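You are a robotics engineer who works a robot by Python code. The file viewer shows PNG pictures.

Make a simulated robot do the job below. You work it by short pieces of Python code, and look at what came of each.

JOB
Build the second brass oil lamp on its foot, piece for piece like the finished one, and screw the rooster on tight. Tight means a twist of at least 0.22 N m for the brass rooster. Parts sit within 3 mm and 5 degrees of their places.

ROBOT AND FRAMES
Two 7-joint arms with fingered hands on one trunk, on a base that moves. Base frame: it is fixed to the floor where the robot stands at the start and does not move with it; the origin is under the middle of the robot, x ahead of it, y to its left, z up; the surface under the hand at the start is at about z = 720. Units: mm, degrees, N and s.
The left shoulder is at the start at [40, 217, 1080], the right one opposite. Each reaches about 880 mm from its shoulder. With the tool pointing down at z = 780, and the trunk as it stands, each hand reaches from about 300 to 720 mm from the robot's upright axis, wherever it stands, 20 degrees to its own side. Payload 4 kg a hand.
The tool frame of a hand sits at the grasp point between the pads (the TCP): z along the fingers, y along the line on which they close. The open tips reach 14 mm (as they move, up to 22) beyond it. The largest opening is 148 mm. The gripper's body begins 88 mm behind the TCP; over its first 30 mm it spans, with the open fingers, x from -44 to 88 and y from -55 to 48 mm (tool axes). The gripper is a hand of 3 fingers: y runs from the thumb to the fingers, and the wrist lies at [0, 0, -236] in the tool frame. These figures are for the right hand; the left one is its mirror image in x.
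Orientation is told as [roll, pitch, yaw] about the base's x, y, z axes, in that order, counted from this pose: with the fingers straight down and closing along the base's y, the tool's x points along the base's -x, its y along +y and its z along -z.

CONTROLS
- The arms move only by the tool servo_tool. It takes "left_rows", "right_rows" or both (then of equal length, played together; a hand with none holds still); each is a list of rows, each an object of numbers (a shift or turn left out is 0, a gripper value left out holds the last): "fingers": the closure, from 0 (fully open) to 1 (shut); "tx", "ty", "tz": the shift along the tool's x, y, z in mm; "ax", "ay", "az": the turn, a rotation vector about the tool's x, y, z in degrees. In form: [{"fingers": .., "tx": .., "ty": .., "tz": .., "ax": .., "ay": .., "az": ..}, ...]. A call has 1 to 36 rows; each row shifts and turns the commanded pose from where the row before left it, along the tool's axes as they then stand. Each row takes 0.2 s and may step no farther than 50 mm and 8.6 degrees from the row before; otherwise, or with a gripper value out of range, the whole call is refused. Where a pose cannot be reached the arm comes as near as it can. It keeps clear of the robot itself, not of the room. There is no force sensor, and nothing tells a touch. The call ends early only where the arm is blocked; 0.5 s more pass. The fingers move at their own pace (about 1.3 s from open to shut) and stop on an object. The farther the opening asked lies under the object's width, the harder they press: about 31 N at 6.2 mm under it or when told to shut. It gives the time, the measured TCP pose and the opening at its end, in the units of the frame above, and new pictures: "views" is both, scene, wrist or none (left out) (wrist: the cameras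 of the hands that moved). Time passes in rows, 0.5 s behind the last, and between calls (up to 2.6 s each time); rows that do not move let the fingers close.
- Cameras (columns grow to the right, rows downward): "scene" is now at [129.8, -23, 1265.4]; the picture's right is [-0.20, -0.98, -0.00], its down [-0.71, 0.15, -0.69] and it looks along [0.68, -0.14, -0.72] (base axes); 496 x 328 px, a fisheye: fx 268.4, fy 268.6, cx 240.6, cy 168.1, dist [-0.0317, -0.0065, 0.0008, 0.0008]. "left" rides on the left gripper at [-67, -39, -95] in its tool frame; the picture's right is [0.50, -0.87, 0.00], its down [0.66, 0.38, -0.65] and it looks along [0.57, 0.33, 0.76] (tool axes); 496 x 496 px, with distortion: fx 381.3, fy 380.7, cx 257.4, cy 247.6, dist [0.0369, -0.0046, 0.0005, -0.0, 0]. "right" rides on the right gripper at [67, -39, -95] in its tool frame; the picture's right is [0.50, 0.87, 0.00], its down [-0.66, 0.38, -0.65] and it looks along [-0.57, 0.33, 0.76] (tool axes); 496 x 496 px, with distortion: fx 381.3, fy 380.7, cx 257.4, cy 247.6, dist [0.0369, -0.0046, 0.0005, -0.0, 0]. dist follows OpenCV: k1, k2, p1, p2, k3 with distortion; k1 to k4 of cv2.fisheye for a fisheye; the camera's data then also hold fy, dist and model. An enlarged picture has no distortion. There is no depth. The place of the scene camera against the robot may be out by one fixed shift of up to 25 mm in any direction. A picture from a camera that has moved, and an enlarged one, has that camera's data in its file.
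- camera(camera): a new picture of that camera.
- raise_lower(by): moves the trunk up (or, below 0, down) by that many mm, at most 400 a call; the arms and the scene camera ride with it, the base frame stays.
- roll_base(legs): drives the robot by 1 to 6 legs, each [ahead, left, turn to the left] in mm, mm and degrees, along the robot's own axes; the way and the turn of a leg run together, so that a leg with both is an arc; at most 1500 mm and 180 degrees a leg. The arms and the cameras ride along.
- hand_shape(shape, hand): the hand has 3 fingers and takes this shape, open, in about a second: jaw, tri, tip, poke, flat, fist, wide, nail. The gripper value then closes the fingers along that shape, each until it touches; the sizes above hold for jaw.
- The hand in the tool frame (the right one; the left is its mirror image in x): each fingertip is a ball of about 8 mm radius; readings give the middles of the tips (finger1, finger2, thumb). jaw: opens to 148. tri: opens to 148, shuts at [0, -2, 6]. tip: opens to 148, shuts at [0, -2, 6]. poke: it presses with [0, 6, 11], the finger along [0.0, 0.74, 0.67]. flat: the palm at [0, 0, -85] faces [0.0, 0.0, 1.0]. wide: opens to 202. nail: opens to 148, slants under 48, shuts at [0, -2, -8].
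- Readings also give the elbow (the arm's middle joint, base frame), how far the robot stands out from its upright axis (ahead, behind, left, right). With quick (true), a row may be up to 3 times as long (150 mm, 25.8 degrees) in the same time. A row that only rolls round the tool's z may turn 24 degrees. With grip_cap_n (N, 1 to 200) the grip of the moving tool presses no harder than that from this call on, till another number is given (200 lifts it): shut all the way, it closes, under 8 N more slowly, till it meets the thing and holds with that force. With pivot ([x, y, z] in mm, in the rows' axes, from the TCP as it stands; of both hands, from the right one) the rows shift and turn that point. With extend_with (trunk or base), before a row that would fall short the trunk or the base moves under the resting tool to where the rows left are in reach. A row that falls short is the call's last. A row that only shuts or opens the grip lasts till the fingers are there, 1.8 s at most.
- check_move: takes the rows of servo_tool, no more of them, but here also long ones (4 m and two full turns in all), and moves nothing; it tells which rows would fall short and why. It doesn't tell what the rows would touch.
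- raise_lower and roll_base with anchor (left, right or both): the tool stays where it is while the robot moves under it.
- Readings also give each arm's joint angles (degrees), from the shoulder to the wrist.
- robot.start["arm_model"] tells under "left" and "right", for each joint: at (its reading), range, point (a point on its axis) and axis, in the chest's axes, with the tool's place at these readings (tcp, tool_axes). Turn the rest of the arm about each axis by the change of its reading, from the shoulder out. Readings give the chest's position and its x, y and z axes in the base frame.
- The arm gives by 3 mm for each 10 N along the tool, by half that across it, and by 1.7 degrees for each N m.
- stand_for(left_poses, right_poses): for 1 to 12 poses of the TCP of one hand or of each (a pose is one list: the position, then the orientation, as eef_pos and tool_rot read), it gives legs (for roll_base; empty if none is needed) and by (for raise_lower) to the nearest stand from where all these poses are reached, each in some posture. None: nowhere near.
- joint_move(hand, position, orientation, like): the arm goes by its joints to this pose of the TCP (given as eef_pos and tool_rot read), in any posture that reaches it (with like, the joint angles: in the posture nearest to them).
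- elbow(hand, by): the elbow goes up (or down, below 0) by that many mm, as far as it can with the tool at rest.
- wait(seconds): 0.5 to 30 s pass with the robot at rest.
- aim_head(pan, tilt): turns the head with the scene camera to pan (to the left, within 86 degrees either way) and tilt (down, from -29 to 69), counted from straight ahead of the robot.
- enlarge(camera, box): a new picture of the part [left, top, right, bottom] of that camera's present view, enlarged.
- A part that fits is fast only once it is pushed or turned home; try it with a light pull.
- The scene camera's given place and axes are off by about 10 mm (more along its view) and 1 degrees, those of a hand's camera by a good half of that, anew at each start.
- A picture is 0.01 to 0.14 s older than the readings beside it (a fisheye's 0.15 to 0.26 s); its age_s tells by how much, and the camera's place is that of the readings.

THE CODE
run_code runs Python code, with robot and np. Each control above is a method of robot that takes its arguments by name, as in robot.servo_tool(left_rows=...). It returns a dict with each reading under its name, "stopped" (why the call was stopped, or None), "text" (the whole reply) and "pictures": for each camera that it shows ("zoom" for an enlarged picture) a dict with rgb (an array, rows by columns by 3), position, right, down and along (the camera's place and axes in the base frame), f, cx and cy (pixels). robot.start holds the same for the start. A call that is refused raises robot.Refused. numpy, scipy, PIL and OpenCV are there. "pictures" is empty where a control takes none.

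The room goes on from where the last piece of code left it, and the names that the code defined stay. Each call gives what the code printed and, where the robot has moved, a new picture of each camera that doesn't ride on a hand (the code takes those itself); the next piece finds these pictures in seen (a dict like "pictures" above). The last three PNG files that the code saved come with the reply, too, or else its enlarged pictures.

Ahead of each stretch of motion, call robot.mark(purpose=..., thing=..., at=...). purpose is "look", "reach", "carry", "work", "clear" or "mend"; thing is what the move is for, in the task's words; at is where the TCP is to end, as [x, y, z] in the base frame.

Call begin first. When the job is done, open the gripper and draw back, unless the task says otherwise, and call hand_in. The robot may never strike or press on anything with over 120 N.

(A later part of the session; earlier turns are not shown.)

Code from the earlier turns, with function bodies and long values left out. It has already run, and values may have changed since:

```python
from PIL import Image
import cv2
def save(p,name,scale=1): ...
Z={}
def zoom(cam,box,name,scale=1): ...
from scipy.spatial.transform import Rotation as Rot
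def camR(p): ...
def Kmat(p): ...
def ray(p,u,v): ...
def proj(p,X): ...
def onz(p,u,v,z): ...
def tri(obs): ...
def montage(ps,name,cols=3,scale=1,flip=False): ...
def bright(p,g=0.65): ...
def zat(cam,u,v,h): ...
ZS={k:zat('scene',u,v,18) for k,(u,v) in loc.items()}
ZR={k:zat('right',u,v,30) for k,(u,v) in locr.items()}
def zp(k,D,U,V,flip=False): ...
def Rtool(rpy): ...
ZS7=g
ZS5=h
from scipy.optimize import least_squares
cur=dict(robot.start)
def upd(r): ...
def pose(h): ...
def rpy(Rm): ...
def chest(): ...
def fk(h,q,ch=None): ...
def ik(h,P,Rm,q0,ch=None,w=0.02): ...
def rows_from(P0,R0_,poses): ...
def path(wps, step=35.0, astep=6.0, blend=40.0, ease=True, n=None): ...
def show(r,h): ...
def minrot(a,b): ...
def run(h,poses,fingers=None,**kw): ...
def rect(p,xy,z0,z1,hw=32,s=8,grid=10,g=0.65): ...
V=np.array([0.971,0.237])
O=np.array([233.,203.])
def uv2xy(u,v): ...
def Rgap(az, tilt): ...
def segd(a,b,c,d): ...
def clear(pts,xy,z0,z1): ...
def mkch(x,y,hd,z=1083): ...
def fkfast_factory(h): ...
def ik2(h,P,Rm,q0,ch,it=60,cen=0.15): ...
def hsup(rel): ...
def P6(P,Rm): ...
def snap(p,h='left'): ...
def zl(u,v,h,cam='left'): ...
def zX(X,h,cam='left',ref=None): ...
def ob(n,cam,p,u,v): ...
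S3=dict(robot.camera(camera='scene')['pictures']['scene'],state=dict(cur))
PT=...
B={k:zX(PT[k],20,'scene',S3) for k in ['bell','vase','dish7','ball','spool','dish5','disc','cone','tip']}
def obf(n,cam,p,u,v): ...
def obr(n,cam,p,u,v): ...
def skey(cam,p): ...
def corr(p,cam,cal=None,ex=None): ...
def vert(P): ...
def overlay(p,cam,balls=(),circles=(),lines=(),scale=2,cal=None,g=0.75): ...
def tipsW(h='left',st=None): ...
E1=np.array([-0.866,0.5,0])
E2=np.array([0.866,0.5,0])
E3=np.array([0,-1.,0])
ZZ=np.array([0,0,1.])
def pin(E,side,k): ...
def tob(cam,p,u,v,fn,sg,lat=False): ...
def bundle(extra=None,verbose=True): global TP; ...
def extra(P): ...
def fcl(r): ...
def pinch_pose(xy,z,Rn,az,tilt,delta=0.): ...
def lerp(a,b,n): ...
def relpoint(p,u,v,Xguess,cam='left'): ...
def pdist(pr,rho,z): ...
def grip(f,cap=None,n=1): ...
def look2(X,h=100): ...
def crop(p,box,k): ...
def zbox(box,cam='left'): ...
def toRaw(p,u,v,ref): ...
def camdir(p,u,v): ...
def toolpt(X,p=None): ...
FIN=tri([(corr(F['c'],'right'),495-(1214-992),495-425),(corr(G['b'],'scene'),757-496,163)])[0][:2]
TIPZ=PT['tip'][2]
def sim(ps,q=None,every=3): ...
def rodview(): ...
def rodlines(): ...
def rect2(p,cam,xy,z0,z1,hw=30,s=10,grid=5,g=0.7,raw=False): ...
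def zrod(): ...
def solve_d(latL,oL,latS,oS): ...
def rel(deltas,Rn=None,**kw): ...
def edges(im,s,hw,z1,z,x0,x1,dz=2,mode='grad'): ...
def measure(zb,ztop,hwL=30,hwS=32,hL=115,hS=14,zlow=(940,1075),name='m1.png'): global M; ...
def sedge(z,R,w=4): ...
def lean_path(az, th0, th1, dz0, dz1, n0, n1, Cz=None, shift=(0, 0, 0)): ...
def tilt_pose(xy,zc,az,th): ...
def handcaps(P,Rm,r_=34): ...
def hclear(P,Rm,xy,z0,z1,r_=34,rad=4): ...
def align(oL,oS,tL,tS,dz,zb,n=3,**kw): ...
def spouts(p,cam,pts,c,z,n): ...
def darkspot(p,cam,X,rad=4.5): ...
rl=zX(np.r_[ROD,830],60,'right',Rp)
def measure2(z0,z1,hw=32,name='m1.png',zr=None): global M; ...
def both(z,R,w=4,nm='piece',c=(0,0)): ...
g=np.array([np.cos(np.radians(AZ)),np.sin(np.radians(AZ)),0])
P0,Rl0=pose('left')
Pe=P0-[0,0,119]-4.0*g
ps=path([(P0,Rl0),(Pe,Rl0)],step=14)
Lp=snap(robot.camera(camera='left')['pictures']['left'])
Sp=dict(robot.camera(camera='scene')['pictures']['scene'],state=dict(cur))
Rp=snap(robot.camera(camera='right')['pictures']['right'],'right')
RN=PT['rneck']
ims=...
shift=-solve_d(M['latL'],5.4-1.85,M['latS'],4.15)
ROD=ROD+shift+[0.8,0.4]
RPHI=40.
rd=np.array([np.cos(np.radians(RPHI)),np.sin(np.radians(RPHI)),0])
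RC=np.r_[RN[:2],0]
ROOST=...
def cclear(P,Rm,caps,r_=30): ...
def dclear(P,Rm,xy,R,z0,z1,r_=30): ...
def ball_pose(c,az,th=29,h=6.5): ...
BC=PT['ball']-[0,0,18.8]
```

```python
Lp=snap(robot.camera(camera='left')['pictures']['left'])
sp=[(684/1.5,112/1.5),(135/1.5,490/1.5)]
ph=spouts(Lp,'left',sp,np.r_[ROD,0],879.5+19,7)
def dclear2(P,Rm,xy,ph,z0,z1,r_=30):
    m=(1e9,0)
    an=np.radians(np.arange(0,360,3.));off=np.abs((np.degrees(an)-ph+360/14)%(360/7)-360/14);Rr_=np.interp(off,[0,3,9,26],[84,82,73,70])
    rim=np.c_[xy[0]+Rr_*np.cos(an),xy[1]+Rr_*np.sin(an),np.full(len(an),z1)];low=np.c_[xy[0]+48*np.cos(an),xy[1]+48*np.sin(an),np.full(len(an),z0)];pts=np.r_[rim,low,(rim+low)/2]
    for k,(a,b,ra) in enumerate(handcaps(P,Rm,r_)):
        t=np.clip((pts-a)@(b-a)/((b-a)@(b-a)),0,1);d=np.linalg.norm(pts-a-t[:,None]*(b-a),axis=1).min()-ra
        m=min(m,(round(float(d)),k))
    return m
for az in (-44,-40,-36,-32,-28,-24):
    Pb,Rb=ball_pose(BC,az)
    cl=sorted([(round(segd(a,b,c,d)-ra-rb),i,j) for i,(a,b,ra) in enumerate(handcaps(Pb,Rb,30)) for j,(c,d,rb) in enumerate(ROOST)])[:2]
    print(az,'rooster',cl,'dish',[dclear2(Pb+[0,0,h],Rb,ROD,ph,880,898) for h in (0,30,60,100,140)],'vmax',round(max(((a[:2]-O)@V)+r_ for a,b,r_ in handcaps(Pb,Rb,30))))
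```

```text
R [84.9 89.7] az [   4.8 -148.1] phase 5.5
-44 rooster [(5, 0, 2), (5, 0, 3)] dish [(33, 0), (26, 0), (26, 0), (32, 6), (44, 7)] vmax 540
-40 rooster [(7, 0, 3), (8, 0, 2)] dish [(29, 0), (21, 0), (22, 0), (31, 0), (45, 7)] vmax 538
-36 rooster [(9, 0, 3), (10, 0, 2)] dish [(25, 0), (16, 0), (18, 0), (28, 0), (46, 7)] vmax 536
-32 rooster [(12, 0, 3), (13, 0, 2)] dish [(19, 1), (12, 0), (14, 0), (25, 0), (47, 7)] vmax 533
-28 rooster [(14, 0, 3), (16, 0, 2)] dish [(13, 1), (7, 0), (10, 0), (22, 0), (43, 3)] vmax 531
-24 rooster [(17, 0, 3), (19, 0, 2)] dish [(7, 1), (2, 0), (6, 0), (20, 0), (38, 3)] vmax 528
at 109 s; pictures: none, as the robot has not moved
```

```python
def fitspouts(p,cam,pts,c,z0,n,R0=82):
    q=corr(p,cam);pts=np.array(pts,float)
    def f(x):
        X=np.array([onz(q,u,v,x[0]) for u,v in pts]);d=X[:,:2]-c[:2]-x[3:5];az=np.degrees(np.arctan2(d[:,1],d[:,0]))
        da=(az-x[2]+180/n)%(360/n)-180/n
        return np.r_[np.linalg.norm(d,axis=1)-x[1],np.radians(da)*x[1],x[3:5]/2.5,(x[0]-z0)/8]
    best=min((least_squares(f,[z0,R0,ph0,0,0]) for ph0 in np.arange(0,360/n,10)),key=lambda s:s.cost)
    print('z %.1f R %.1f phase %.1f'%(best.x[0],best.x[1],best.x[2]%(360/n)),best.x[3:],'rms %.1f'%np.sqrt(2*best.cost/len(pts)));return best.x[2]%(360/n)
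f7=fitspouts(Z['fin1'],'scene',[(u/2,v/2) for u,v in [(251,636),(290,574),(322,722),(463,752),(549,702)]],FIN,893,7)
f7b=fitspouts(S3,'scene',[(u/3,v/3) for u,v in [(748,854),(835,938),(967,920),(1012,832)]],FIN,893,7)
f5=fitspouts(Z['fin1'],'scene',[(u/2,v/2) for u,v in [(360,433),(437,392),(581,428),(602,502),(447,506)]],FIN,1018,5,58)
f5b=fitspouts(S3,'scene',[(u/3,v/3) for u,v in [(818,722),(960,766),(1035,684),(826,616)]],FIN,1018,5,58)
p5=fitspouts(ZS5,'scene',[((u-694)/1.4,(v-694)/1.4) for u,v in [(1067,793),(805,955),(870,1248),(1215,1248),(1311,955)]],PT['dish5'],738,5,58)
p7=fitspouts(ZS7,'scene',[(u/1.4,(v-694)/1.4) for u,v in [(60,1008),(232,833),(473,801),(652,922),(618,1128),(366,1266),(104,1200)]],PT['dish7'],738,7)
rz=zX(np.r_[ROD,885],62,'right',Rp);RZ7=rz
Image.fromarray(bright(rz)).resize((992,992),Image.LANCZOS).save('m1.png')
```

```text
z 891.4 R 83.1 phase 20.6 [-2.4 -2.3] rms 1.1
z 891.4 R 82.8 phase 19.7 [-0.5 -0.9] rms 1.6
z 1019.6 R 58.8 phase 62.6 [-2.1 -2.2] rms 1.5
z 1019.9 R 58.7 phase 62.2 [-0.  -1.1] rms 1.4
z 735.7 R 59.6 phase 60.9 [-0.5  0.3] rms 0.6
z 737.3 R 83.5 phase 25.2 [-0.3  0.6] rms 1.2
at 109 s; pictures: m1.png
```

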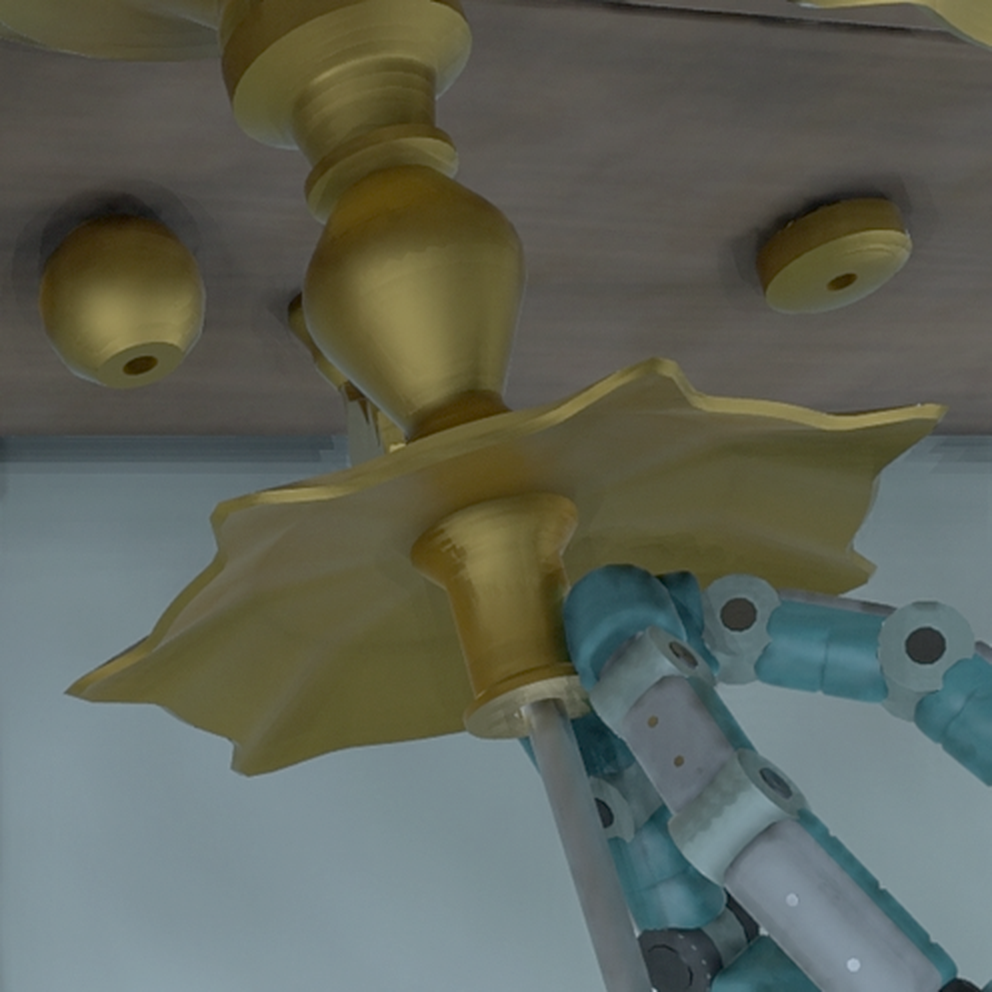

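```python
c7=fitspouts(rz,'right',[(u/2,v/2) for u,v in [(66,692),(243,776),(218,507),(657,360),(945,410),(874,578)]],ROD+[2,0],895,7)
im=rect(corr(rz,'right'),ROD+[2.2,0],790,935,hw=50,s=6,grid=5);Image.fromarray(im).save('m1.png')
def handcaps(P,Rm,r_=34):
    caps=[((0,0,-140),(0,0,-236),42),((-40,-23,-105),(-70,-41,-102),20)]
    for k in range(12):
        e=np.array([np.cos(k*np.pi/6),np.sin(k*np.pi/6),0]);caps.append((36*e-100*ZZ,30*e-128*ZZ,15))
    for E in (E1,E2,E3):
        a=47*E-88*ZZ;b=(r_*0.45+44)*E-44*ZZ;c=(r_+15)*E-13*ZZ;d=r_*E+5*ZZ
        caps+=[(a,b,12),(b,c,12),(c,d,10)]
    return [(P+Rm@np.array(a,float),P+Rm@np.array(b,float),rr) for a,b,rr in caps]
for az in (-44,-40,-36,-32,-28):
    Pb,Rb=ball_pose(BC,az)
    cl=sorted([(round(segd(a,b,c,d)-ra-rb),i,j) for i,(a,b,ra) in enumerate(handcaps(Pb,Rb,30)) for j,(c,d,rb) in enumerate(ROOST)])[:2]
    print(az,'rooster',cl,'dish',[dclear2(Pb+[0,0,h],Rb,ROD,20,880,898) for h in (0,30,60,100,140)])
```

```text
z 899.6 R 85.3 phase 2.2 [-0.9 -0.5] rms 4.0
-44 rooster [(13, 1, 1), (18, 1, 2)] dish [(40, 0), (39, 4), (29, 17), (23, 17), (38, 18)]
-40 rooster [(19, 1, 1), (20, 1, 2)] dish [(34, 0), (35, 4), (27, 17), (24, 17), (40, 18)]
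-36 rooster [(22, 1, 2), (25, 1, 1)] dish [(28, 0), (30, 0), (26, 17), (26, 17), (41, 18)]
-32 rooster [(24, 1, 2), (25, 20, 2)] dish [(22, 0), (25, 0), (25, 17), (28, 17), (43, 18)]
-28 rooster [(22, 20, 2), (23, 21, 2)] dish [(16, 0), (20, 0), (23, 4), (30, 17), (46, 18)]
at 109 s; pictures: m1.png
```

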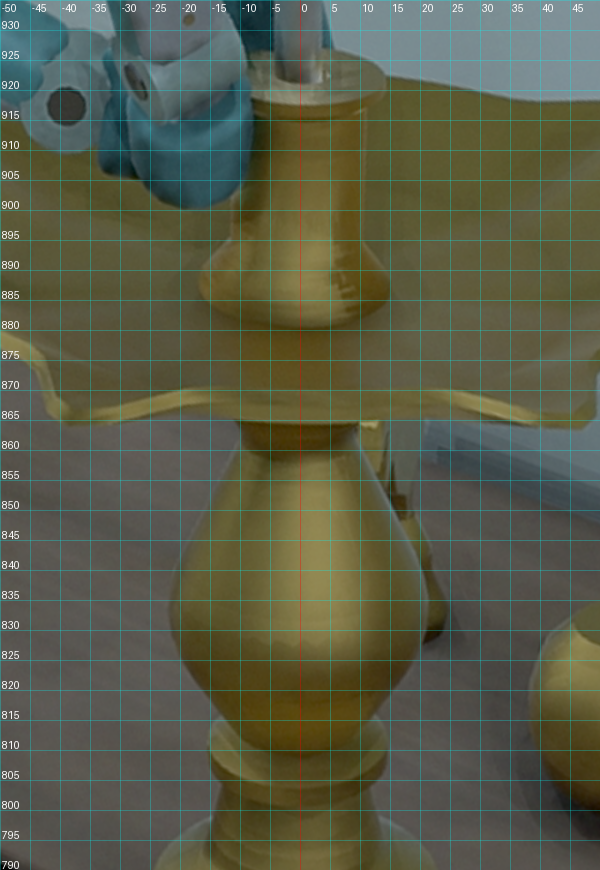

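```python
P0,Rl0=pose('left');Cc=np.r_[ROD+[1,0],0];ps=[]
for a_,dz in [(0.15,0.5),(0.4,1.5),(0.65,2.5),(0.88,4),(1,5.5),(1,7)]:
    Q=Rot.from_euler('z',17.5*a_,degrees=True).as_matrix();ps.append((Cc+Q@(P0-Cc)-[0,0,dz],Q@Rl0))
robot.mark(purpose='mend',thing='big seven-spout dish',at=list(ps[-1][0]))
r=run('left',ps);print(cur['left_fingertips'])
Rp=snap(robot.camera(camera='right')['pictures']['right'],'right');rz=zX(np.r_[ROD,885],66,'right',Rp)
Image.fromarray(bright(rz)).resize((992,992),Image.LANCZOS).save('m1.png')
im=rect(corr(rz,'right'),ROD+[2.2,0],790,935,hw=50,s=6,grid=5);Image.fromarray(im).save('m2.png')
```

```text
left pos [691.4, -311.6, 913.2] rot [-15.5, 28.3, 123.3] open 0.0 q [92.0, 76.7, -85.5, 129.2, -141.3, 93.6, 96.3] elbow [524.5, 15.1, 1087.8] stopped None t 110.8
[[-4.4, -5.2, 3.3], [-8.1, 8.1, 3.4], [0.9, -10.3, 7.6]]
at 111 s; pictures: scene, m1.png, m2.png
```

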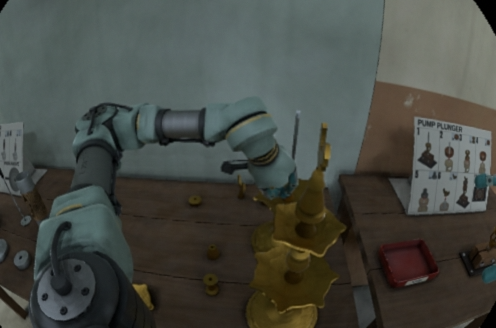

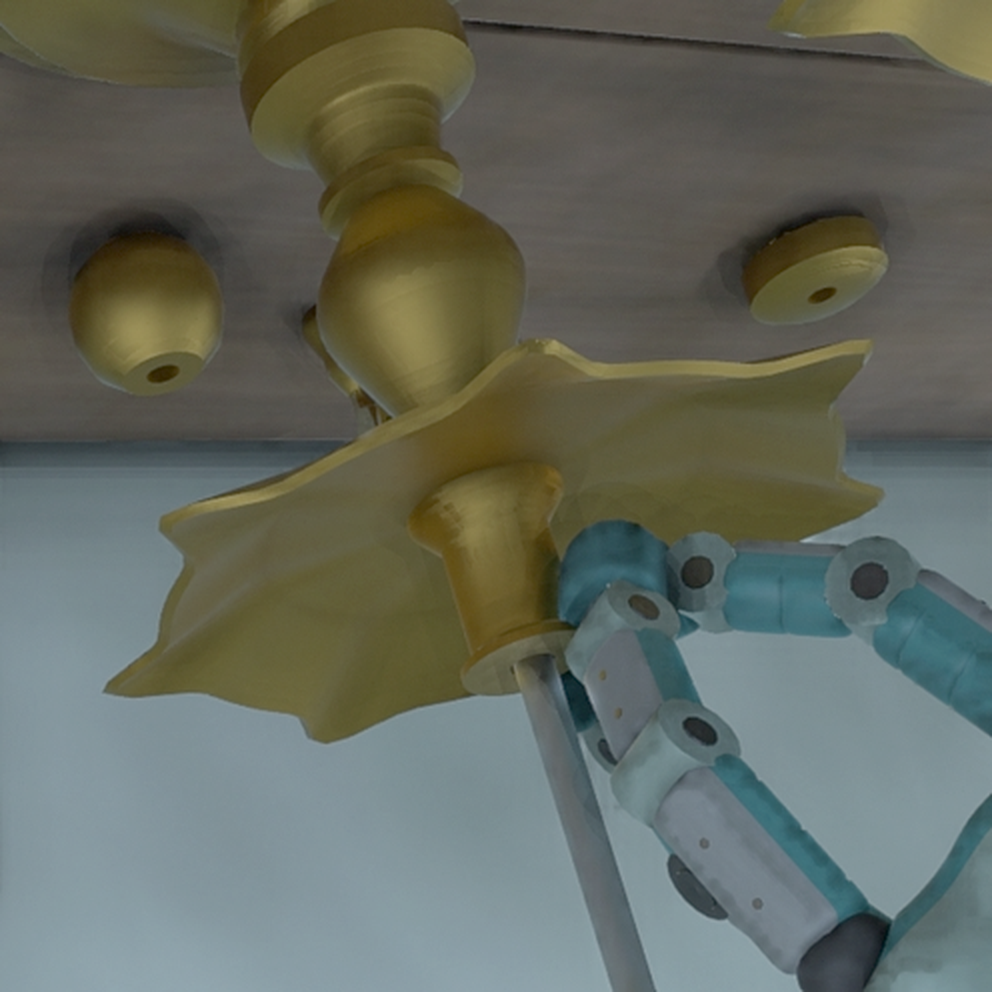

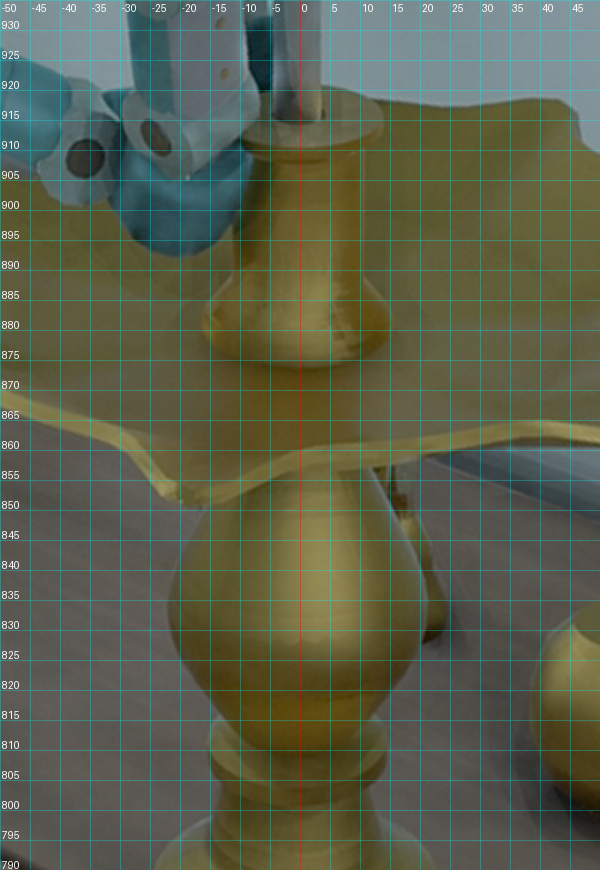

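```python
c7=fitspouts(rz,'right',[(u/2,v/2) for u,v in [(104,692),(325,743),(160,521),(537,338),(872,343),(884,497)]],ROD+[2,0],892,7)
P0,Rl0=pose('left');Pb,Rb=ball_pose(BC,-35);Ph=Pb+[-10,10,36]
ps=path([(P0,Rl0),(P0+[-24,28,16],Rl0),(np.array([700,-205,945.]),Rgap(-28,31)),(np.array([795,-195,900.]),Rb),(Ph+[-6,8,35],Rb),(Ph,Rb)],step=30,blend=22)
print([(round(hclear(P,Rm,ROD,780,TIPZ,20)),dclear2(P,Rm,ROD,20,876,895)[0],round(cclear(P,Rm,ROOST))) for P,Rm in ps]);q=sim(ps,every=4)
t=robot.check_move(left_rows=rows_from(P0,Rl0,ps))['text'];print(t)
```

```text
z 892.9 R 87.2 phase 17.1 [-1.  -0.2] rms 3.4
[(-4, -1, 194), (10, 3, 198), (23, 8, 194), (38, 24, 184), (55, 41, 175), (63, 35, 157), (70, 29, 133), (84, 40, 112), (96, 42, 87), (98, 35, 62), (99, 25, 39), (98, 27, 26), (97, 27, 26), (96, 27, 27)]
0 [ 685. -304.  917.] [  93.   78.  -85.  130. -141.   95.   95.] e0 elb [ 521.   24. 1088.] rod 146 fin 149
4 [ 699. -214.  942.] [  96.   91.  -82.  125. -129.   92.   73.] e0 elb [ 459.   82. 1086.] rod 201 fin 238
8 [ 794. -198.  894.] [  90.   84.  -86.   99. -118.   77.   52.] e0 elb [ 493.   53. 1081.] rod 190 fin 290
12 [ 827. -227.  796.] [  78.   76.  -90.   90. -116.   59.   59.] e0 elb [ 526.   17. 1056.] rod 164 fin 280
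13 [ 829. -230.  786.] [  77.   75.  -90.   89. -116.   58.   60.] e0 elb [ 528.   13. 1052.] rod 163 fin 279
every row is in reach
left fingertips at the last pose, as now bent (base frame): [[833.0, -228.0, 782.0], [821.0, -232.0, 778.0], [841.0, -231.0, 782.0]]
at 111 s; pictures: scene
```

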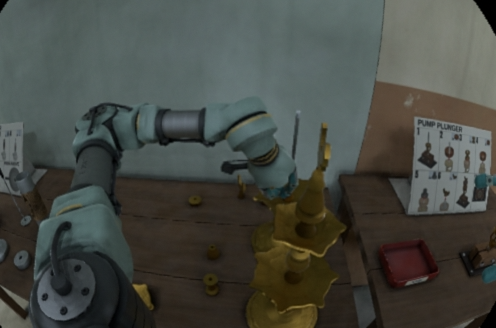

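```python
robot.mark(purpose='reach',thing='brass ball',at=list(Pb))
r=run('left',ps,fingers=[None]*3+[fcl(31.5)]*(len(ps)-3));print(cur['left_fingertips'])
Lp,Sp=zrod();a=zX(BC,95,'left',Lp);s=zX(BC+[0,0,15],20,'scene',Sp)
def ballc(T): return [(T,10.5,ZZ,'lime'),(T,4.5,ZZ,'lime')]
tb=[(c,8,'red') for c in tipsW()]
montage([overlay(Lp,'left',tb,ballc(PT['ball']),scale=1.2),overlay(a,'left',[(BC,20.8,'cyan')],ballc(PT['ball']),scale=1.2),overlay(s,'scene',tb+[(BC,20.8,'cyan')],ballc(PT['ball']),scale=1.2)],'m1.png',3)
measure2(800,940,hw=90,zr=[],name='m2.png')
```

```text
left pos [829.1, -234.6, 786.5] rot [-15.8, 24.8, 111.4] open 45.2 q [79.0, 75.5, -92.6, 90.1, -116.6, 56.6, 61.8] elbow [526.8, 10.6, 1056.2] stopped None t 114.8
[[-27.1, 15.5, 5.5], [27.2, 15.5, 6.7], [0.2, -30.7, 5.5]]
at 115 s; pictures: scene, m1.png, m2.png
```

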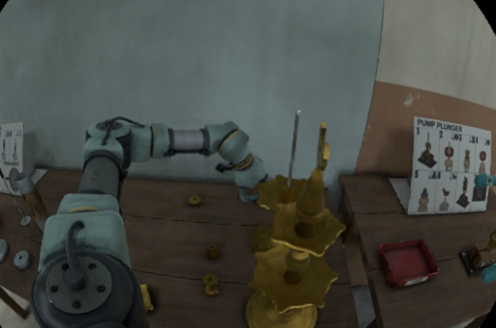

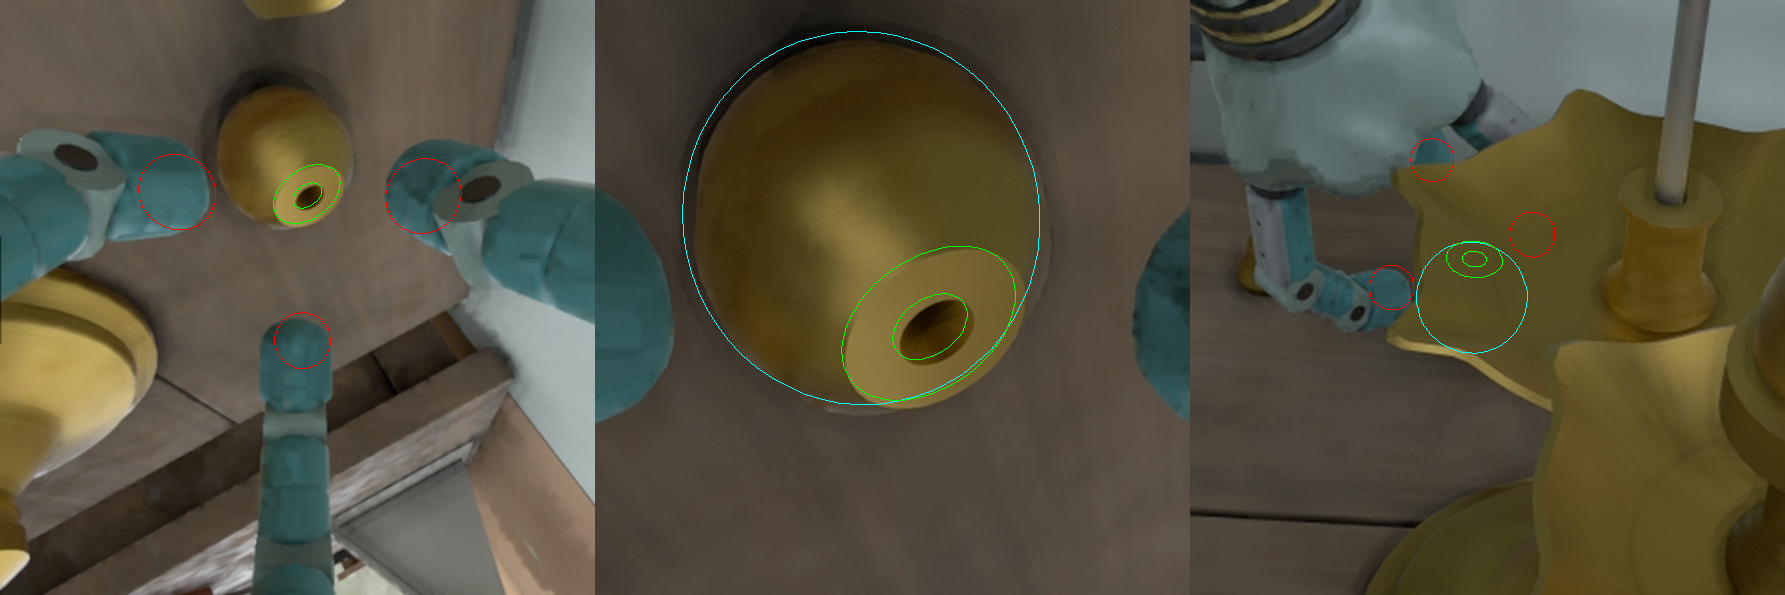

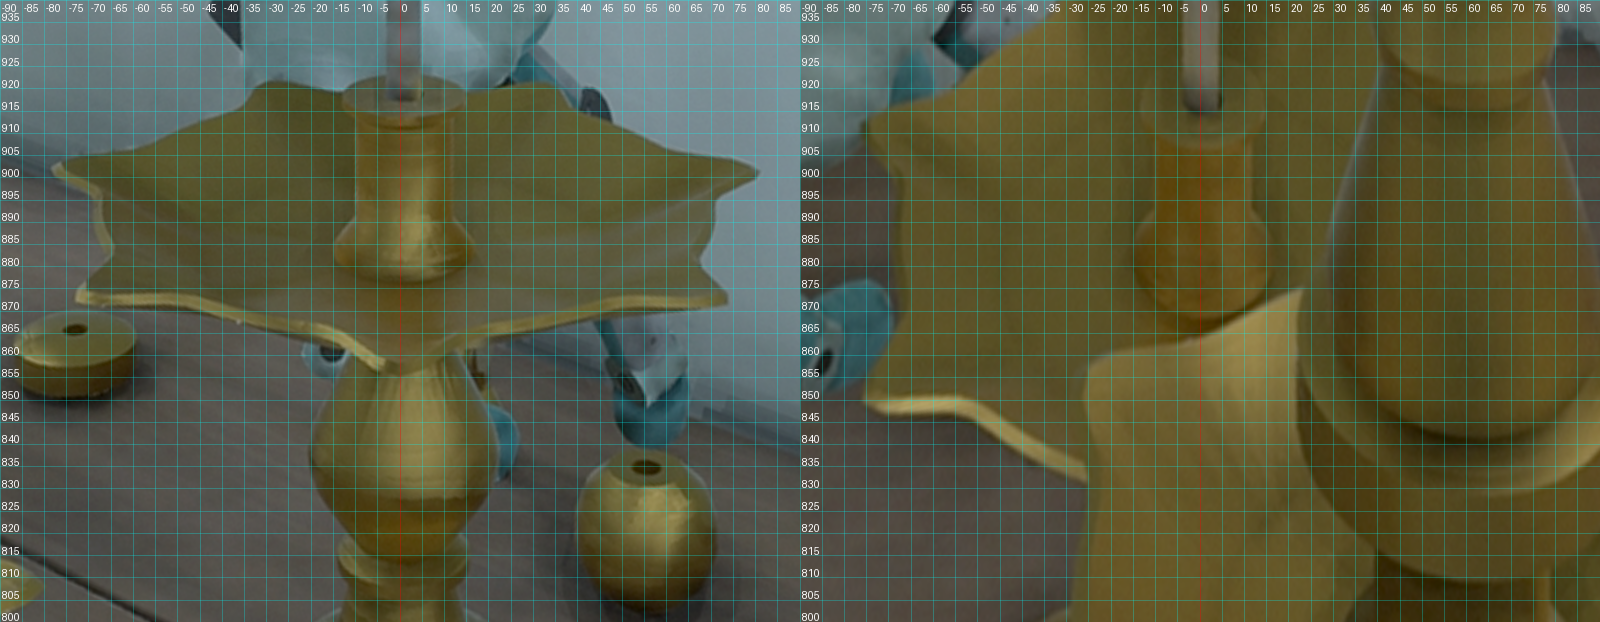

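```python
bt=relpoint(a,(937-595)/1.2,331/1.2,PT['ball']);print(bt,PT['ball'])
BC=bt-[0,0,18.8];Pb,Rb=ball_pose(BC,-35);print(Pb)
P0,Rl0=pose('left')
ps=[(P0+(Pb-P0)*np.array([min(1,1.3*a_),min(1,1.3*a_),a_]),Rb) for a_ in (0.2,0.5,0.8,0.95,1)]
r=run('left',ps)
Lp,Sp=zrod();tb=[(c,8,'red') for c in tipsW()]
print([(round(float(np.linalg.norm(t-BC)),1),round(float(t[2]-BC[2]+19),1)) for t in tipsW()],toolpt(BC))
Rp=snap(robot.camera(camera='right')['pictures']['right'],'right');rz=zX(BC+[0,0,10],41,'right',Rp)
montage([overlay(Lp,'left',tb+[(BC,20.8,'cyan')],ballc(bt),scale=1.6),overlay(rz,'right',tb,scale=1.6)[::-1,::-1]],'m1.png',2)
```

```text
[ 844.3 -243.4  758.4] [ 843.8 -243.1  757.8]
[ 839.4 -240.   750.5]
left pos [837.9, -239.6, 749.8] rot [-15.1, 24.6, 111.5] open 45.2 q [76.0, 71.9, -94.8, 84.4, -113.5, 50.4, 61.9] elbow [538.7, -6.7, 1046.6] stopped None t 116.3
[(33.6, 9.4), (31.6, 31.0), (30.2, 31.7)] [ 1.1 -1.4 12.5]
at 116 s; pictures: scene, m1.png
```

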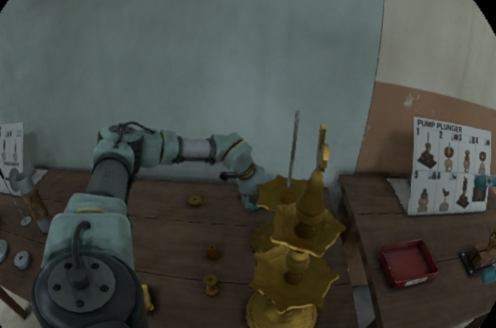

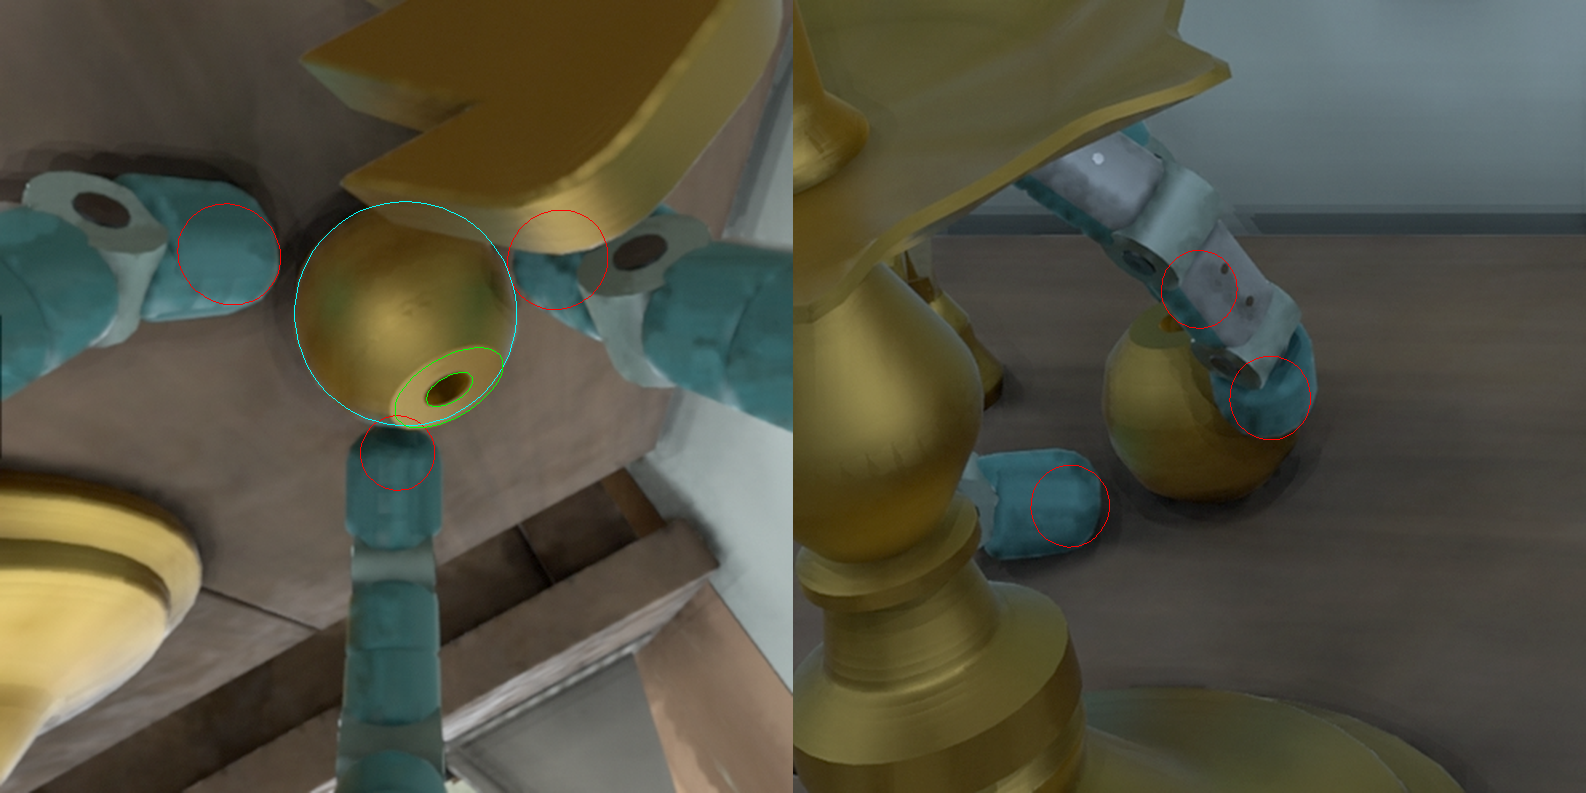

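```python
g=np.array([np.cos(np.radians(-35)),np.sin(np.radians(-35)),0]);P0,Rl0=pose('left')
Pa=P0+2.2*g;Pn=Pa-[0,0,1.3]
r=run('left',[(Pa,Rl0),(Pn,Rl0)]+[(Pn,Rl0)]*9,fingers=[fcl(28.5),None]+[1.0]*9,grip_cap_n=22);print(cur['left_fingertips'])
Lg,Sp=zrod();Pg_,Rg_=pose('left')
robot.mark(purpose='carry',thing='brass ball',at=[699,-322,1150])
r=rel([[0,0,2],[0,0,6],[0,0,12],[0,0,18],[0,0,22]]);print(cur['left_fingertips'])
Lp,Sp=zrod()
montage([overlay(Lg,'left',[(BC,20.8,'cyan')],ballc(bt),scale=1.5),overlay(Lp,'left',scale=1.5)],'m1.png',2)
```

```text
left pos [842.1, -240.7, 749.7] rot [-15.1, 24.6, 111.6] open 36.5 q [75.9, 71.4, -94.8, 83.6, -113.1, 50.6, 61.4] elbow [540.5, -8.7, 1045.6] stopped None t 118.9
[[-21.0, 11.7, 4.9], [22.2, 11.9, 5.6], [-0.3, -23.9, 4.5]]
left pos [841.3, -242.0, 770.4] rot [-15.1, 24.6, 111.6] open 36.3 q [78.3, 72.2, -94.0, 85.0, -113.8, 54.1, 60.4] elbow [537.5, -4.8, 1052.1] stopped None t 120.3
[[-19.6, 11.3, 4.9], [20.6, 14.0, 4.4], [-0.3, -23.9, 4.5]]
at 120 s; pictures: scene, m1.png
```

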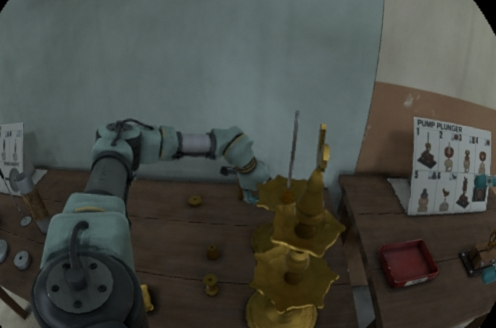

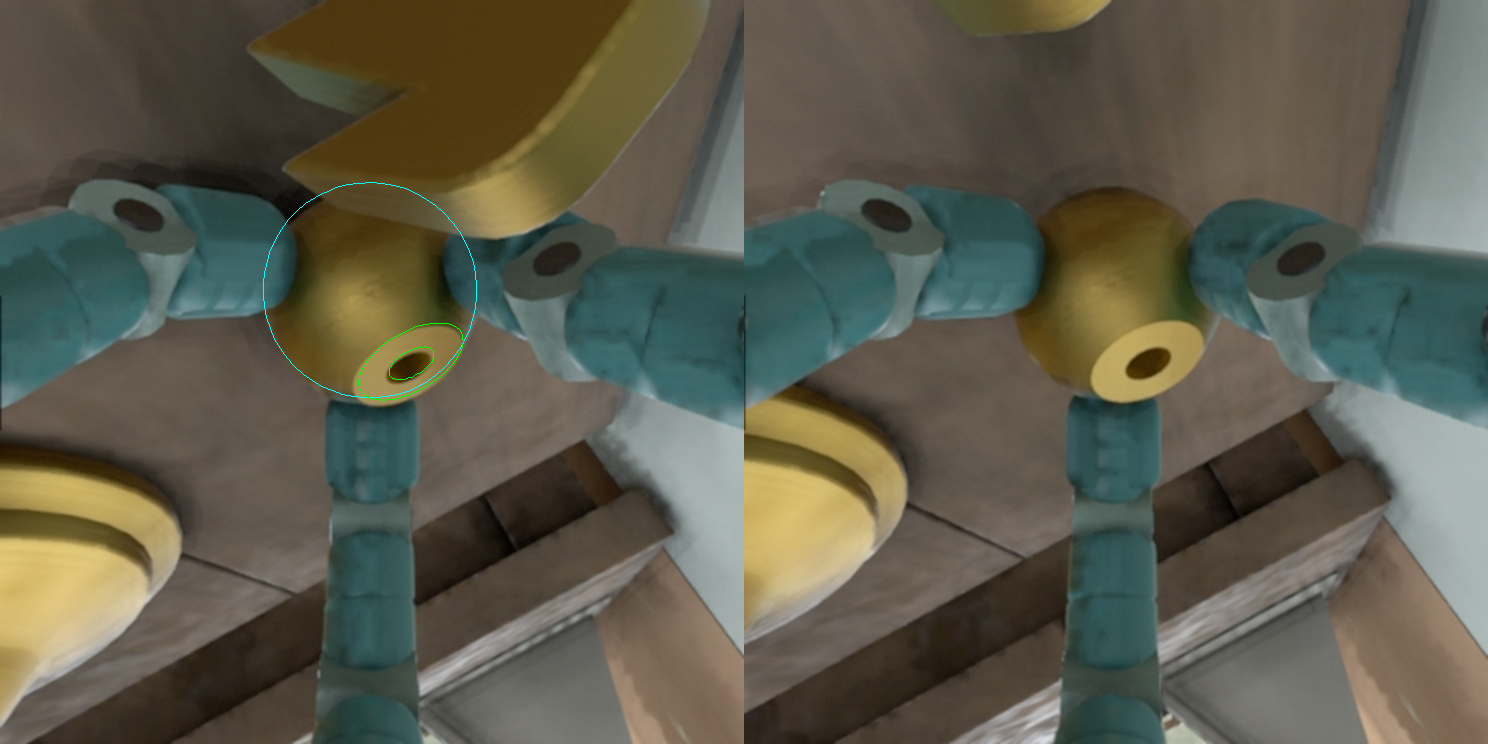

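```python
def face_pose(p,cam,seed,Rface,tol=14,guessC=None,guessN=None):
    im=cv2.GaussianBlur(p['rgb'],(0,0),1.0).astype(np.int16);ref=im[int(seed[1]),int(seed[0])]
    m=(np.abs(im-ref).max(2)<tol).astype(np.uint8);n,lab=cv2.connectedComponents(m);m=(lab==lab[int(seed[1]),int(seed[0])]).astype(np.uint8)
    m=cv2.morphologyEx(m,cv2.MORPH_OPEN,np.ones((5,5),np.uint8))
    cs,_=cv2.findContours(m,cv2.RETR_EXTERNAL,cv2.CHAIN_APPROX_NONE);c=max(cs,key=len)[::6,0].astype(float)
    q=corr(p,cam);D=np.array([ray(q,u,v)[1] for u,v in c]);o=q['position']
    def f(x):
        nn=guessN+np.cross(np.r_[x[3:5],0],guessN);nn/=np.linalg.norm(nn);X=o+D*(((x[:3]-o)@nn)/(D@nn))[:,None]
        return np.linalg.norm(X-x[:3],axis=1)-Rface
    s=least_squares(f,np.r_[guessC,0,0],loss='soft_l1',f_scale=0.1);x=s.x;nn=guessN+np.cross(np.r_[x[3:5],0],guessN);nn/=np.linalg.norm(nn)
    return x[:3],nn,np.median(np.abs(s.fun)),m
P,Rm=pose('left');gc=P+Rm@(Rg_.T@(bt-Pg_))
zb=zl(269,241,52);X,nn,e,m=face_pose(zb,'left',(130,290),10.5,guessC=gc,guessN=ZZ)
print(X,nn.round(3).tolist(),e,'tilt from vertical',np.degrees(np.arccos(nn[2])),'from tool axis',np.degrees(np.arccos(-nn@Rm[:,2])),'tool',Rm.T@nn*100,toolpt(X))
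montage([overlay(zb,'left',[],[(X,10.5,nn,'lime'),(X,4.5,nn,'lime')],scale=1),np.dstack([m*255]*3)],'m1.png',2)
```

```text
[ 848.  -262.1  767.8] [0.038, 0.179, 0.983] 0.9229976681158565 tilt from vertical 10.55462742635394 from tool axis 26.09262507793199 tool [ 27.  -34.7 -89.8] [18.1  4.  10.5]
at 120 s; pictures: m1.png
```

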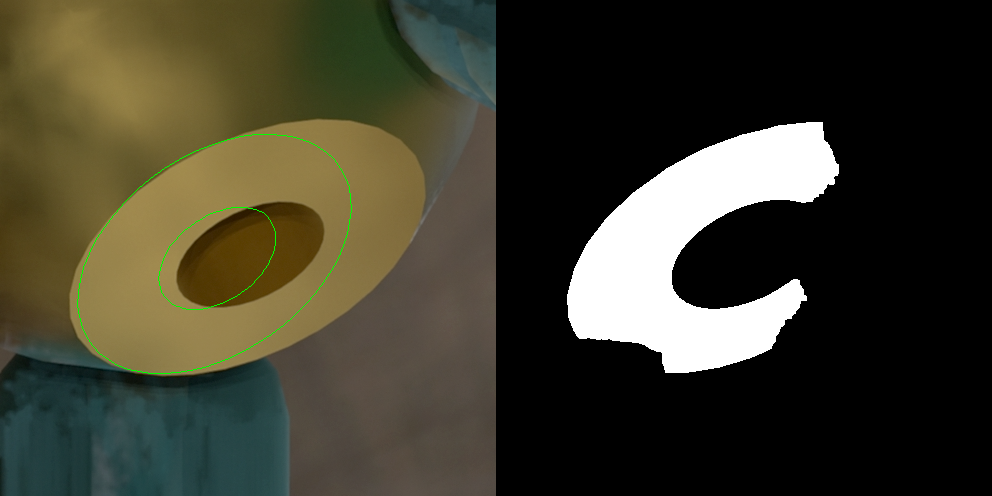

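```python
def circ_pose(p,cam,outer,inner,Rface,guessC,guessN,refine=True):
    q=corr(p,cam);o=q['position'];im=cv2.GaussianBlur(p['rgb'].astype(np.float32),(0,0),1.0)
    def fit(outer,inner,x0):
        D=np.array([ray(q,u,v)[1] for u,v in list(outer)+list(inner)]);k=len(outer)
        def f(x):
            nn=guessN+np.cross(np.r_[x[3:5],0],guessN);nn/=np.linalg.norm(nn);X=o+D*(((x[:3]-o)@nn)/(D@nn))[:,None];r_=np.linalg.norm(X-x[:3],axis=1)
            return np.r_[r_[:k]-x[5],r_[k:]-4.5,(x[5]-Rface)*0.5]
        s=least_squares(f,x0,loss='soft_l1',f_scale=0.08);x=s.x;nn=guessN+np.cross(np.r_[x[3:5],0],guessN);return x,nn/np.linalg.norm(nn),np.median(np.abs(s.fun))
    x,nn,e=fit(outer,inner,np.r_[guessC,0,0,Rface])
    for it in range(2 if refine else 0):
        a=np.cross(nn,[1,0,0]);a/=np.linalg.norm(a);b=np.cross(nn,a);out=[]
        for R_ in (x[5],4.5):
            pts=[]
            for t in np.linspace(0,2*np.pi,48,endpoint=False):
                e_=np.cos(t)*a+np.sin(t)*b;uv=proj(q,x[:3]+np.linspace(R_-.5,R_+.5,25)[:,None]*e_).astype(np.float32)
                if uv.min()<2 or uv.max()>493: continue
                v=cv2.remap(im,uv[None,:,0],uv[None,:,1],cv2.INTER_LINEAR)[0];gq=np.linalg.norm(np.gradient(v,axis=0),axis=1);i=int(np.argmax(gq))
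                if 1<i<23 and gq[i]>1.2: pts.append(uv[i])
            out.append(pts)
        x,nn,e=fit(out[0],out[1],x)
    return x[:3],nn,x[5],e
X,nn,Rf,e=circ_pose(zb,'left',[(70,305),(100,235),(180,165),(250,133),(320,119),(390,135),(425,190),(410,250),(340,315),(260,358),(170,375),(95,355)],[(177,277),(210,228),(280,202),(323,232),(290,283),(220,306)],10.5,gc,ZZ)
print(X,gc,nn.round(3).tolist(),Rf,e,'tilt from vertical',np.degrees(np.arccos(nn[2])),'from tool axis',np.degrees(np.arccos(-nn@Rm[:,2])),'tool',Rm.T@nn*100,toolpt(X))
X0,n0,Rf0,e0=circ_pose(a,'left',[((u-595)/1.2,v/1.2) for u,v in [(843,365),(870,300),(920,260),(975,248),(1020,285),(1010,340),(960,390),(900,408),(855,392)]],[((u-595)/1.2,v/1.2) for u,v in [(900,345),(915,315),(955,299),(974,322),(955,352),(920,364)]],10.5,bt,ZZ);print('on table',X0,n0.round(3).tolist(),Rf0,e0)
montage([overlay(zb,'left',[],[(X,Rf,nn,'lime'),(X,4.5,nn,'lime')],scale=1.5)],'m1.png',1)
```

```text
[ 844.7 -244.   779.6] [ 843.5 -244.7  779.1] [-0.067, 0.042, 0.997] 10.843345451789606 0.0024137713576823927 tilt from vertical 4.540902255800541 from tool axis 24.08468520595076 tool [ 35.7 -19.8 -91.3] [ 6.6 -4.2 -6.2]
on table [ 844.2 -243.5  758.6] [-0.001, -0.005, 1.0] 10.919621121620127 0.03369744090356752
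at 120 s; pictures: m1.png
```

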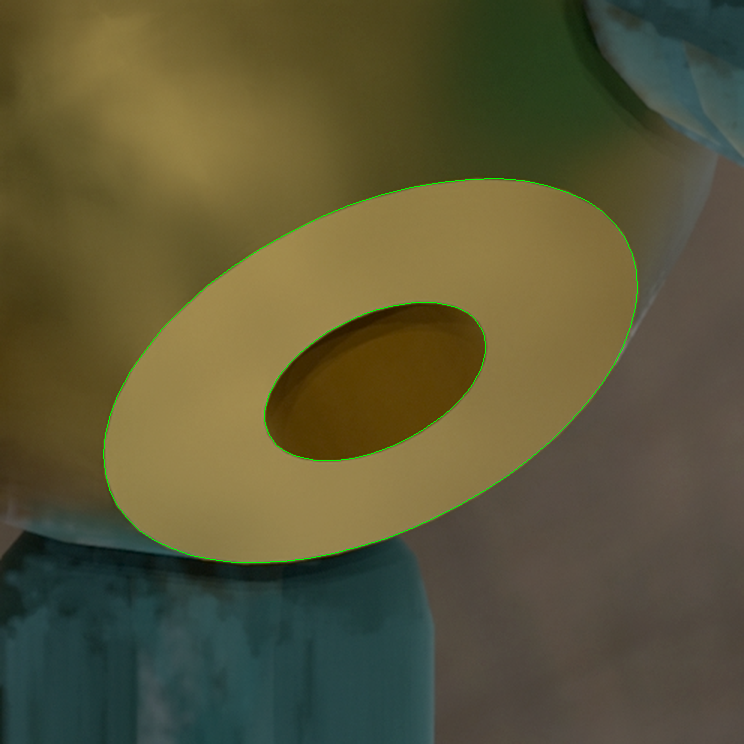

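```python
hT=toolpt(X);hax=Rm.T@nn
def track(Rf_,h=52):
    global hT,hax
    P,Rm=pose('left');Lp=snap(robot.camera(camera='left')['pictures']['left']);Xg=P+Rm@hT;ng=Rm@hax
    z=zX(Xg,h,'left',Lp);q=corr(z,'left');a_=np.cross(ng,[1,0,0]);a_/=np.linalg.norm(a_);b_=np.cross(ng,a_);ts=np.linspace(0,2*np.pi,12,endpoint=False)
    mk=lambda R_:[tuple(proj(q,Xg+R_*(np.cos(t)*a_+np.sin(t)*b_))) for t in ts]
    X,nn,Rf,e=circ_pose(z,'left',mk(Rf_),mk(4.5),Rf_,Xg,ng)
    hT=toolpt(X);hax=Rm.T@nn;print('top',X,'n',nn.round(3).tolist(),'R %.2f e %.3f'%(Rf,e),'from tool axis %.1f'%np.degrees(np.arccos(-hax[2])),'hT',hT)
    return overlay(z,'left',[],[(X,Rf,nn,'lime'),(X,4.5,nn,'lime')],scale=1)
P0,Rl0=pose('left');R1_=minrot(Rl0@hax,ZZ)@Rl0
ps=path([(P0,Rl0),(P0+[2,8,42],R1_)],step=10)
r=run('left',ps);print(cur['left_fingertips'])
montage([track(10.85)],'m1.png',1)
```

```text
left pos [844.4, -233.6, 812.9] rot [-12.4, 20.9, 112.7] open 36.1 q [85.0, 71.9, -93.6, 82.9, -113.1, 67.5, 51.9] elbow [542.7, -7.6, 1068.3] stopped None t 122.0
[[-18.4, 11.1, 4.3], [21.8, 12.2, 5.6], [-0.3, -23.9, 4.5]]
top [ 846.9 -229.2  826.5] n [-0.018, -0.042, 0.999] R 10.77 e 0.107 from tool axis 24.8 hT [  1.9  -6.9 -12.6]
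at 122 s; pictures: scene, m1.png
```

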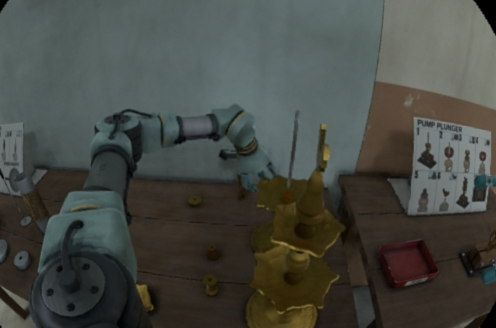

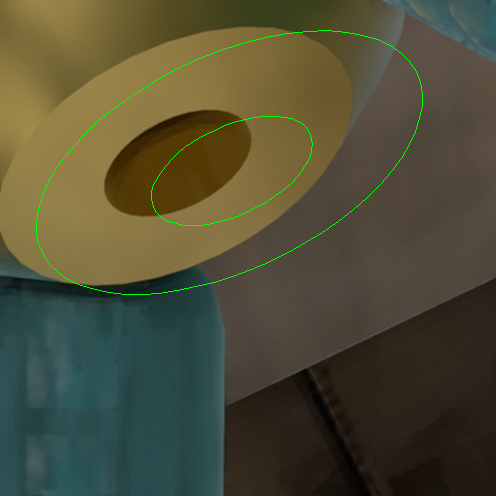

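```python
def zX(X,h,cam='left',ref=None):
    ref=ref or robot.camera(camera=cam)['pictures'][cam]
    u,v=proj(corr(ref,cam),X);W=496;H=328 if cam=='scene' else 496
    return zl(np.clip(u,h,W-h),np.clip(v,h,H-h),h,cam)
zb2=zl(269,241,52)
montage([bright(zb,0.8),bright(zb2,0.8)],'m1.png',2)
```

```text
at 122 s; pictures: m1.png
```

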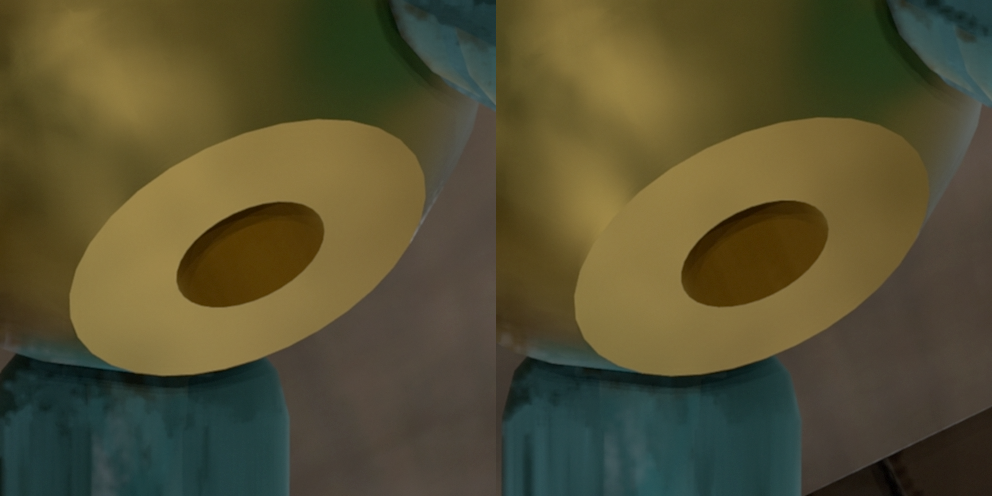

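```python
P,Rm=pose('left')
sh=lambda L_:[(u+8,v-1) for u,v in L_]
X,nn,Rf,e=circ_pose(zb2,'left',sh([(70,305),(100,235),(180,165),(250,133),(320,119),(390,135),(425,190),(410,250),(340,315),(260,358),(170,375),(95,355)]),sh([(177,277),(210,228),(280,202),(323,232),(290,283),(220,306)]),10.85,P+Rm@np.array([6.6,-4.2,-6.2]),ZZ)
hT=toolpt(X);hax=Rm.T@nn;print(hT,hax*100,e,np.degrees(np.arccos(-hax[2])))
AZ=-38;Rr=Rgap(AZ,24);Rr=minrot(Rr@hax,ZZ)@Rr;ROD=np.array([698.8,-322.3]);TIPZ=1103.7
Pt=np.r_[ROD,TIPZ+18+38]-Rr@hT;print(Pt)
P0,Rl0=pose('left')
ps=path([(P0,Rl0),(np.array([845,-225,940.]),Rl0),(np.array([775,-265,1172.]),Rr),(Pt+[0,0,14],Rr),(Pt,Rr)],step=32,blend=35)
print([(round(hclear(P,Rm,ROD,780,TIPZ,25)),dclear2(P,Rm,ROD,32,876,895,25)[0]) for P,Rm in ps]);q=sim(ps,every=4)
print([(round(float(np.linalg.norm((P+Rm@hT)[:2]-ROD))),round(float((P+Rm@hT)[2]-38-TIPZ))) for P,Rm in ps[-8:]])
t=robot.check_move(left_rows=rows_from(P0,Rl0,ps))['text'];print(t)
assert 'every row' in t and min(dclear2(P,Rm,ROD,32,876,895,25)[0] for P,Rm in ps)>15 and min(hclear(P,Rm,ROD,780,TIPZ,25) for P,Rm in ps)>15
robot.mark(purpose='carry',thing='brass ball',at=list(Pt))
r=run('left',ps);print(cur['left_fingertips'])
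zb3=zl(269,241,52);measure2(1075,1170,hw=32,zr=[1081]);montage([bright(zb2,0.8),bright(zb3,0.8)],'m2.png',2)
```

```text
[ 5.4 -2.  -5.3] [ 34.9 -20.4 -91.5] 0.007070422550867761 23.851390571830247
[ 697.  -319.7 1152.5]
[(105, 33), (106, 40), (108, 49), (109, 62), (108, 76), (103, 85), (94, 98), (85, 116), (81, 138), (75, 162), (77, 188), (80, 215), (83, 238), (75, 249), (55, 251), (40, 250), (35, 247), (28, 238)]
0 [ 844. -233.  823.] [  86.   71.  -93.   82. -113.   70.   50.] e0 elb [ 545.   -9. 1071.] rod 160 fin 270
4 [ 843. -227.  934.] [ 100.   72.  -92.   81. -117.   89.   42.] e0 elb [ 542.   -7. 1106.] rod 171 fin 271
8 [ 813. -244. 1048.] [ 116.   68.  -93.   82. -122.  108.   36.] e0 elb [ 543.  -18. 1152.] rod 212 fin 268
12 [ 776. -265. 1156.] [ 131.   61.  -97.   77. -125.  124.   29.] e0 elb [ 537.  -44. 1215.] rod 280 fin 261
16 [ 698. -319. 1162.] [ 133.   60.  -94.   94. -122.  126.   47.] e0 elb [ 534.  -45. 1223.] rod 280 fin 203
17 [ 697. -320. 1153.] [ 132.   61.  -94.   96. -122.  125.   48.] e0 elb [ 535.  -42. 1218.] rod 273 fin 199
[(119, -30), (109, -2), (96, 22), (76, 34), (47, 35), (19, 31), (1, 27), (0, 18)]
every row is in reach
left fingertips at the last pose, as now bent (base frame): [[680.0, -307.0, 1139.0], [692.0, -344.0, 1152.0], [717.0, -310.0, 1152.0]]
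left pos [695.5, -318.8, 1152.1] rot [-12.5, 20.5, 109.4] open 36.0 q [131.6, 61.3, -91.9, 97.6, -122.5, 126.1, 48.0] elbow [534.0, -41.2, 1214.7] stopped None t 126.5
[[-18.4, 11.1, 4.3], [22.5, 10.8, 5.6], [-0.3, -23.9, 4.5]]
rod z1081 R -3.35 4.55 mid 0.60 | S -3.05 4.75 mid 0.85
at 127 s; pictures: scene, m1.png, m2.png
```

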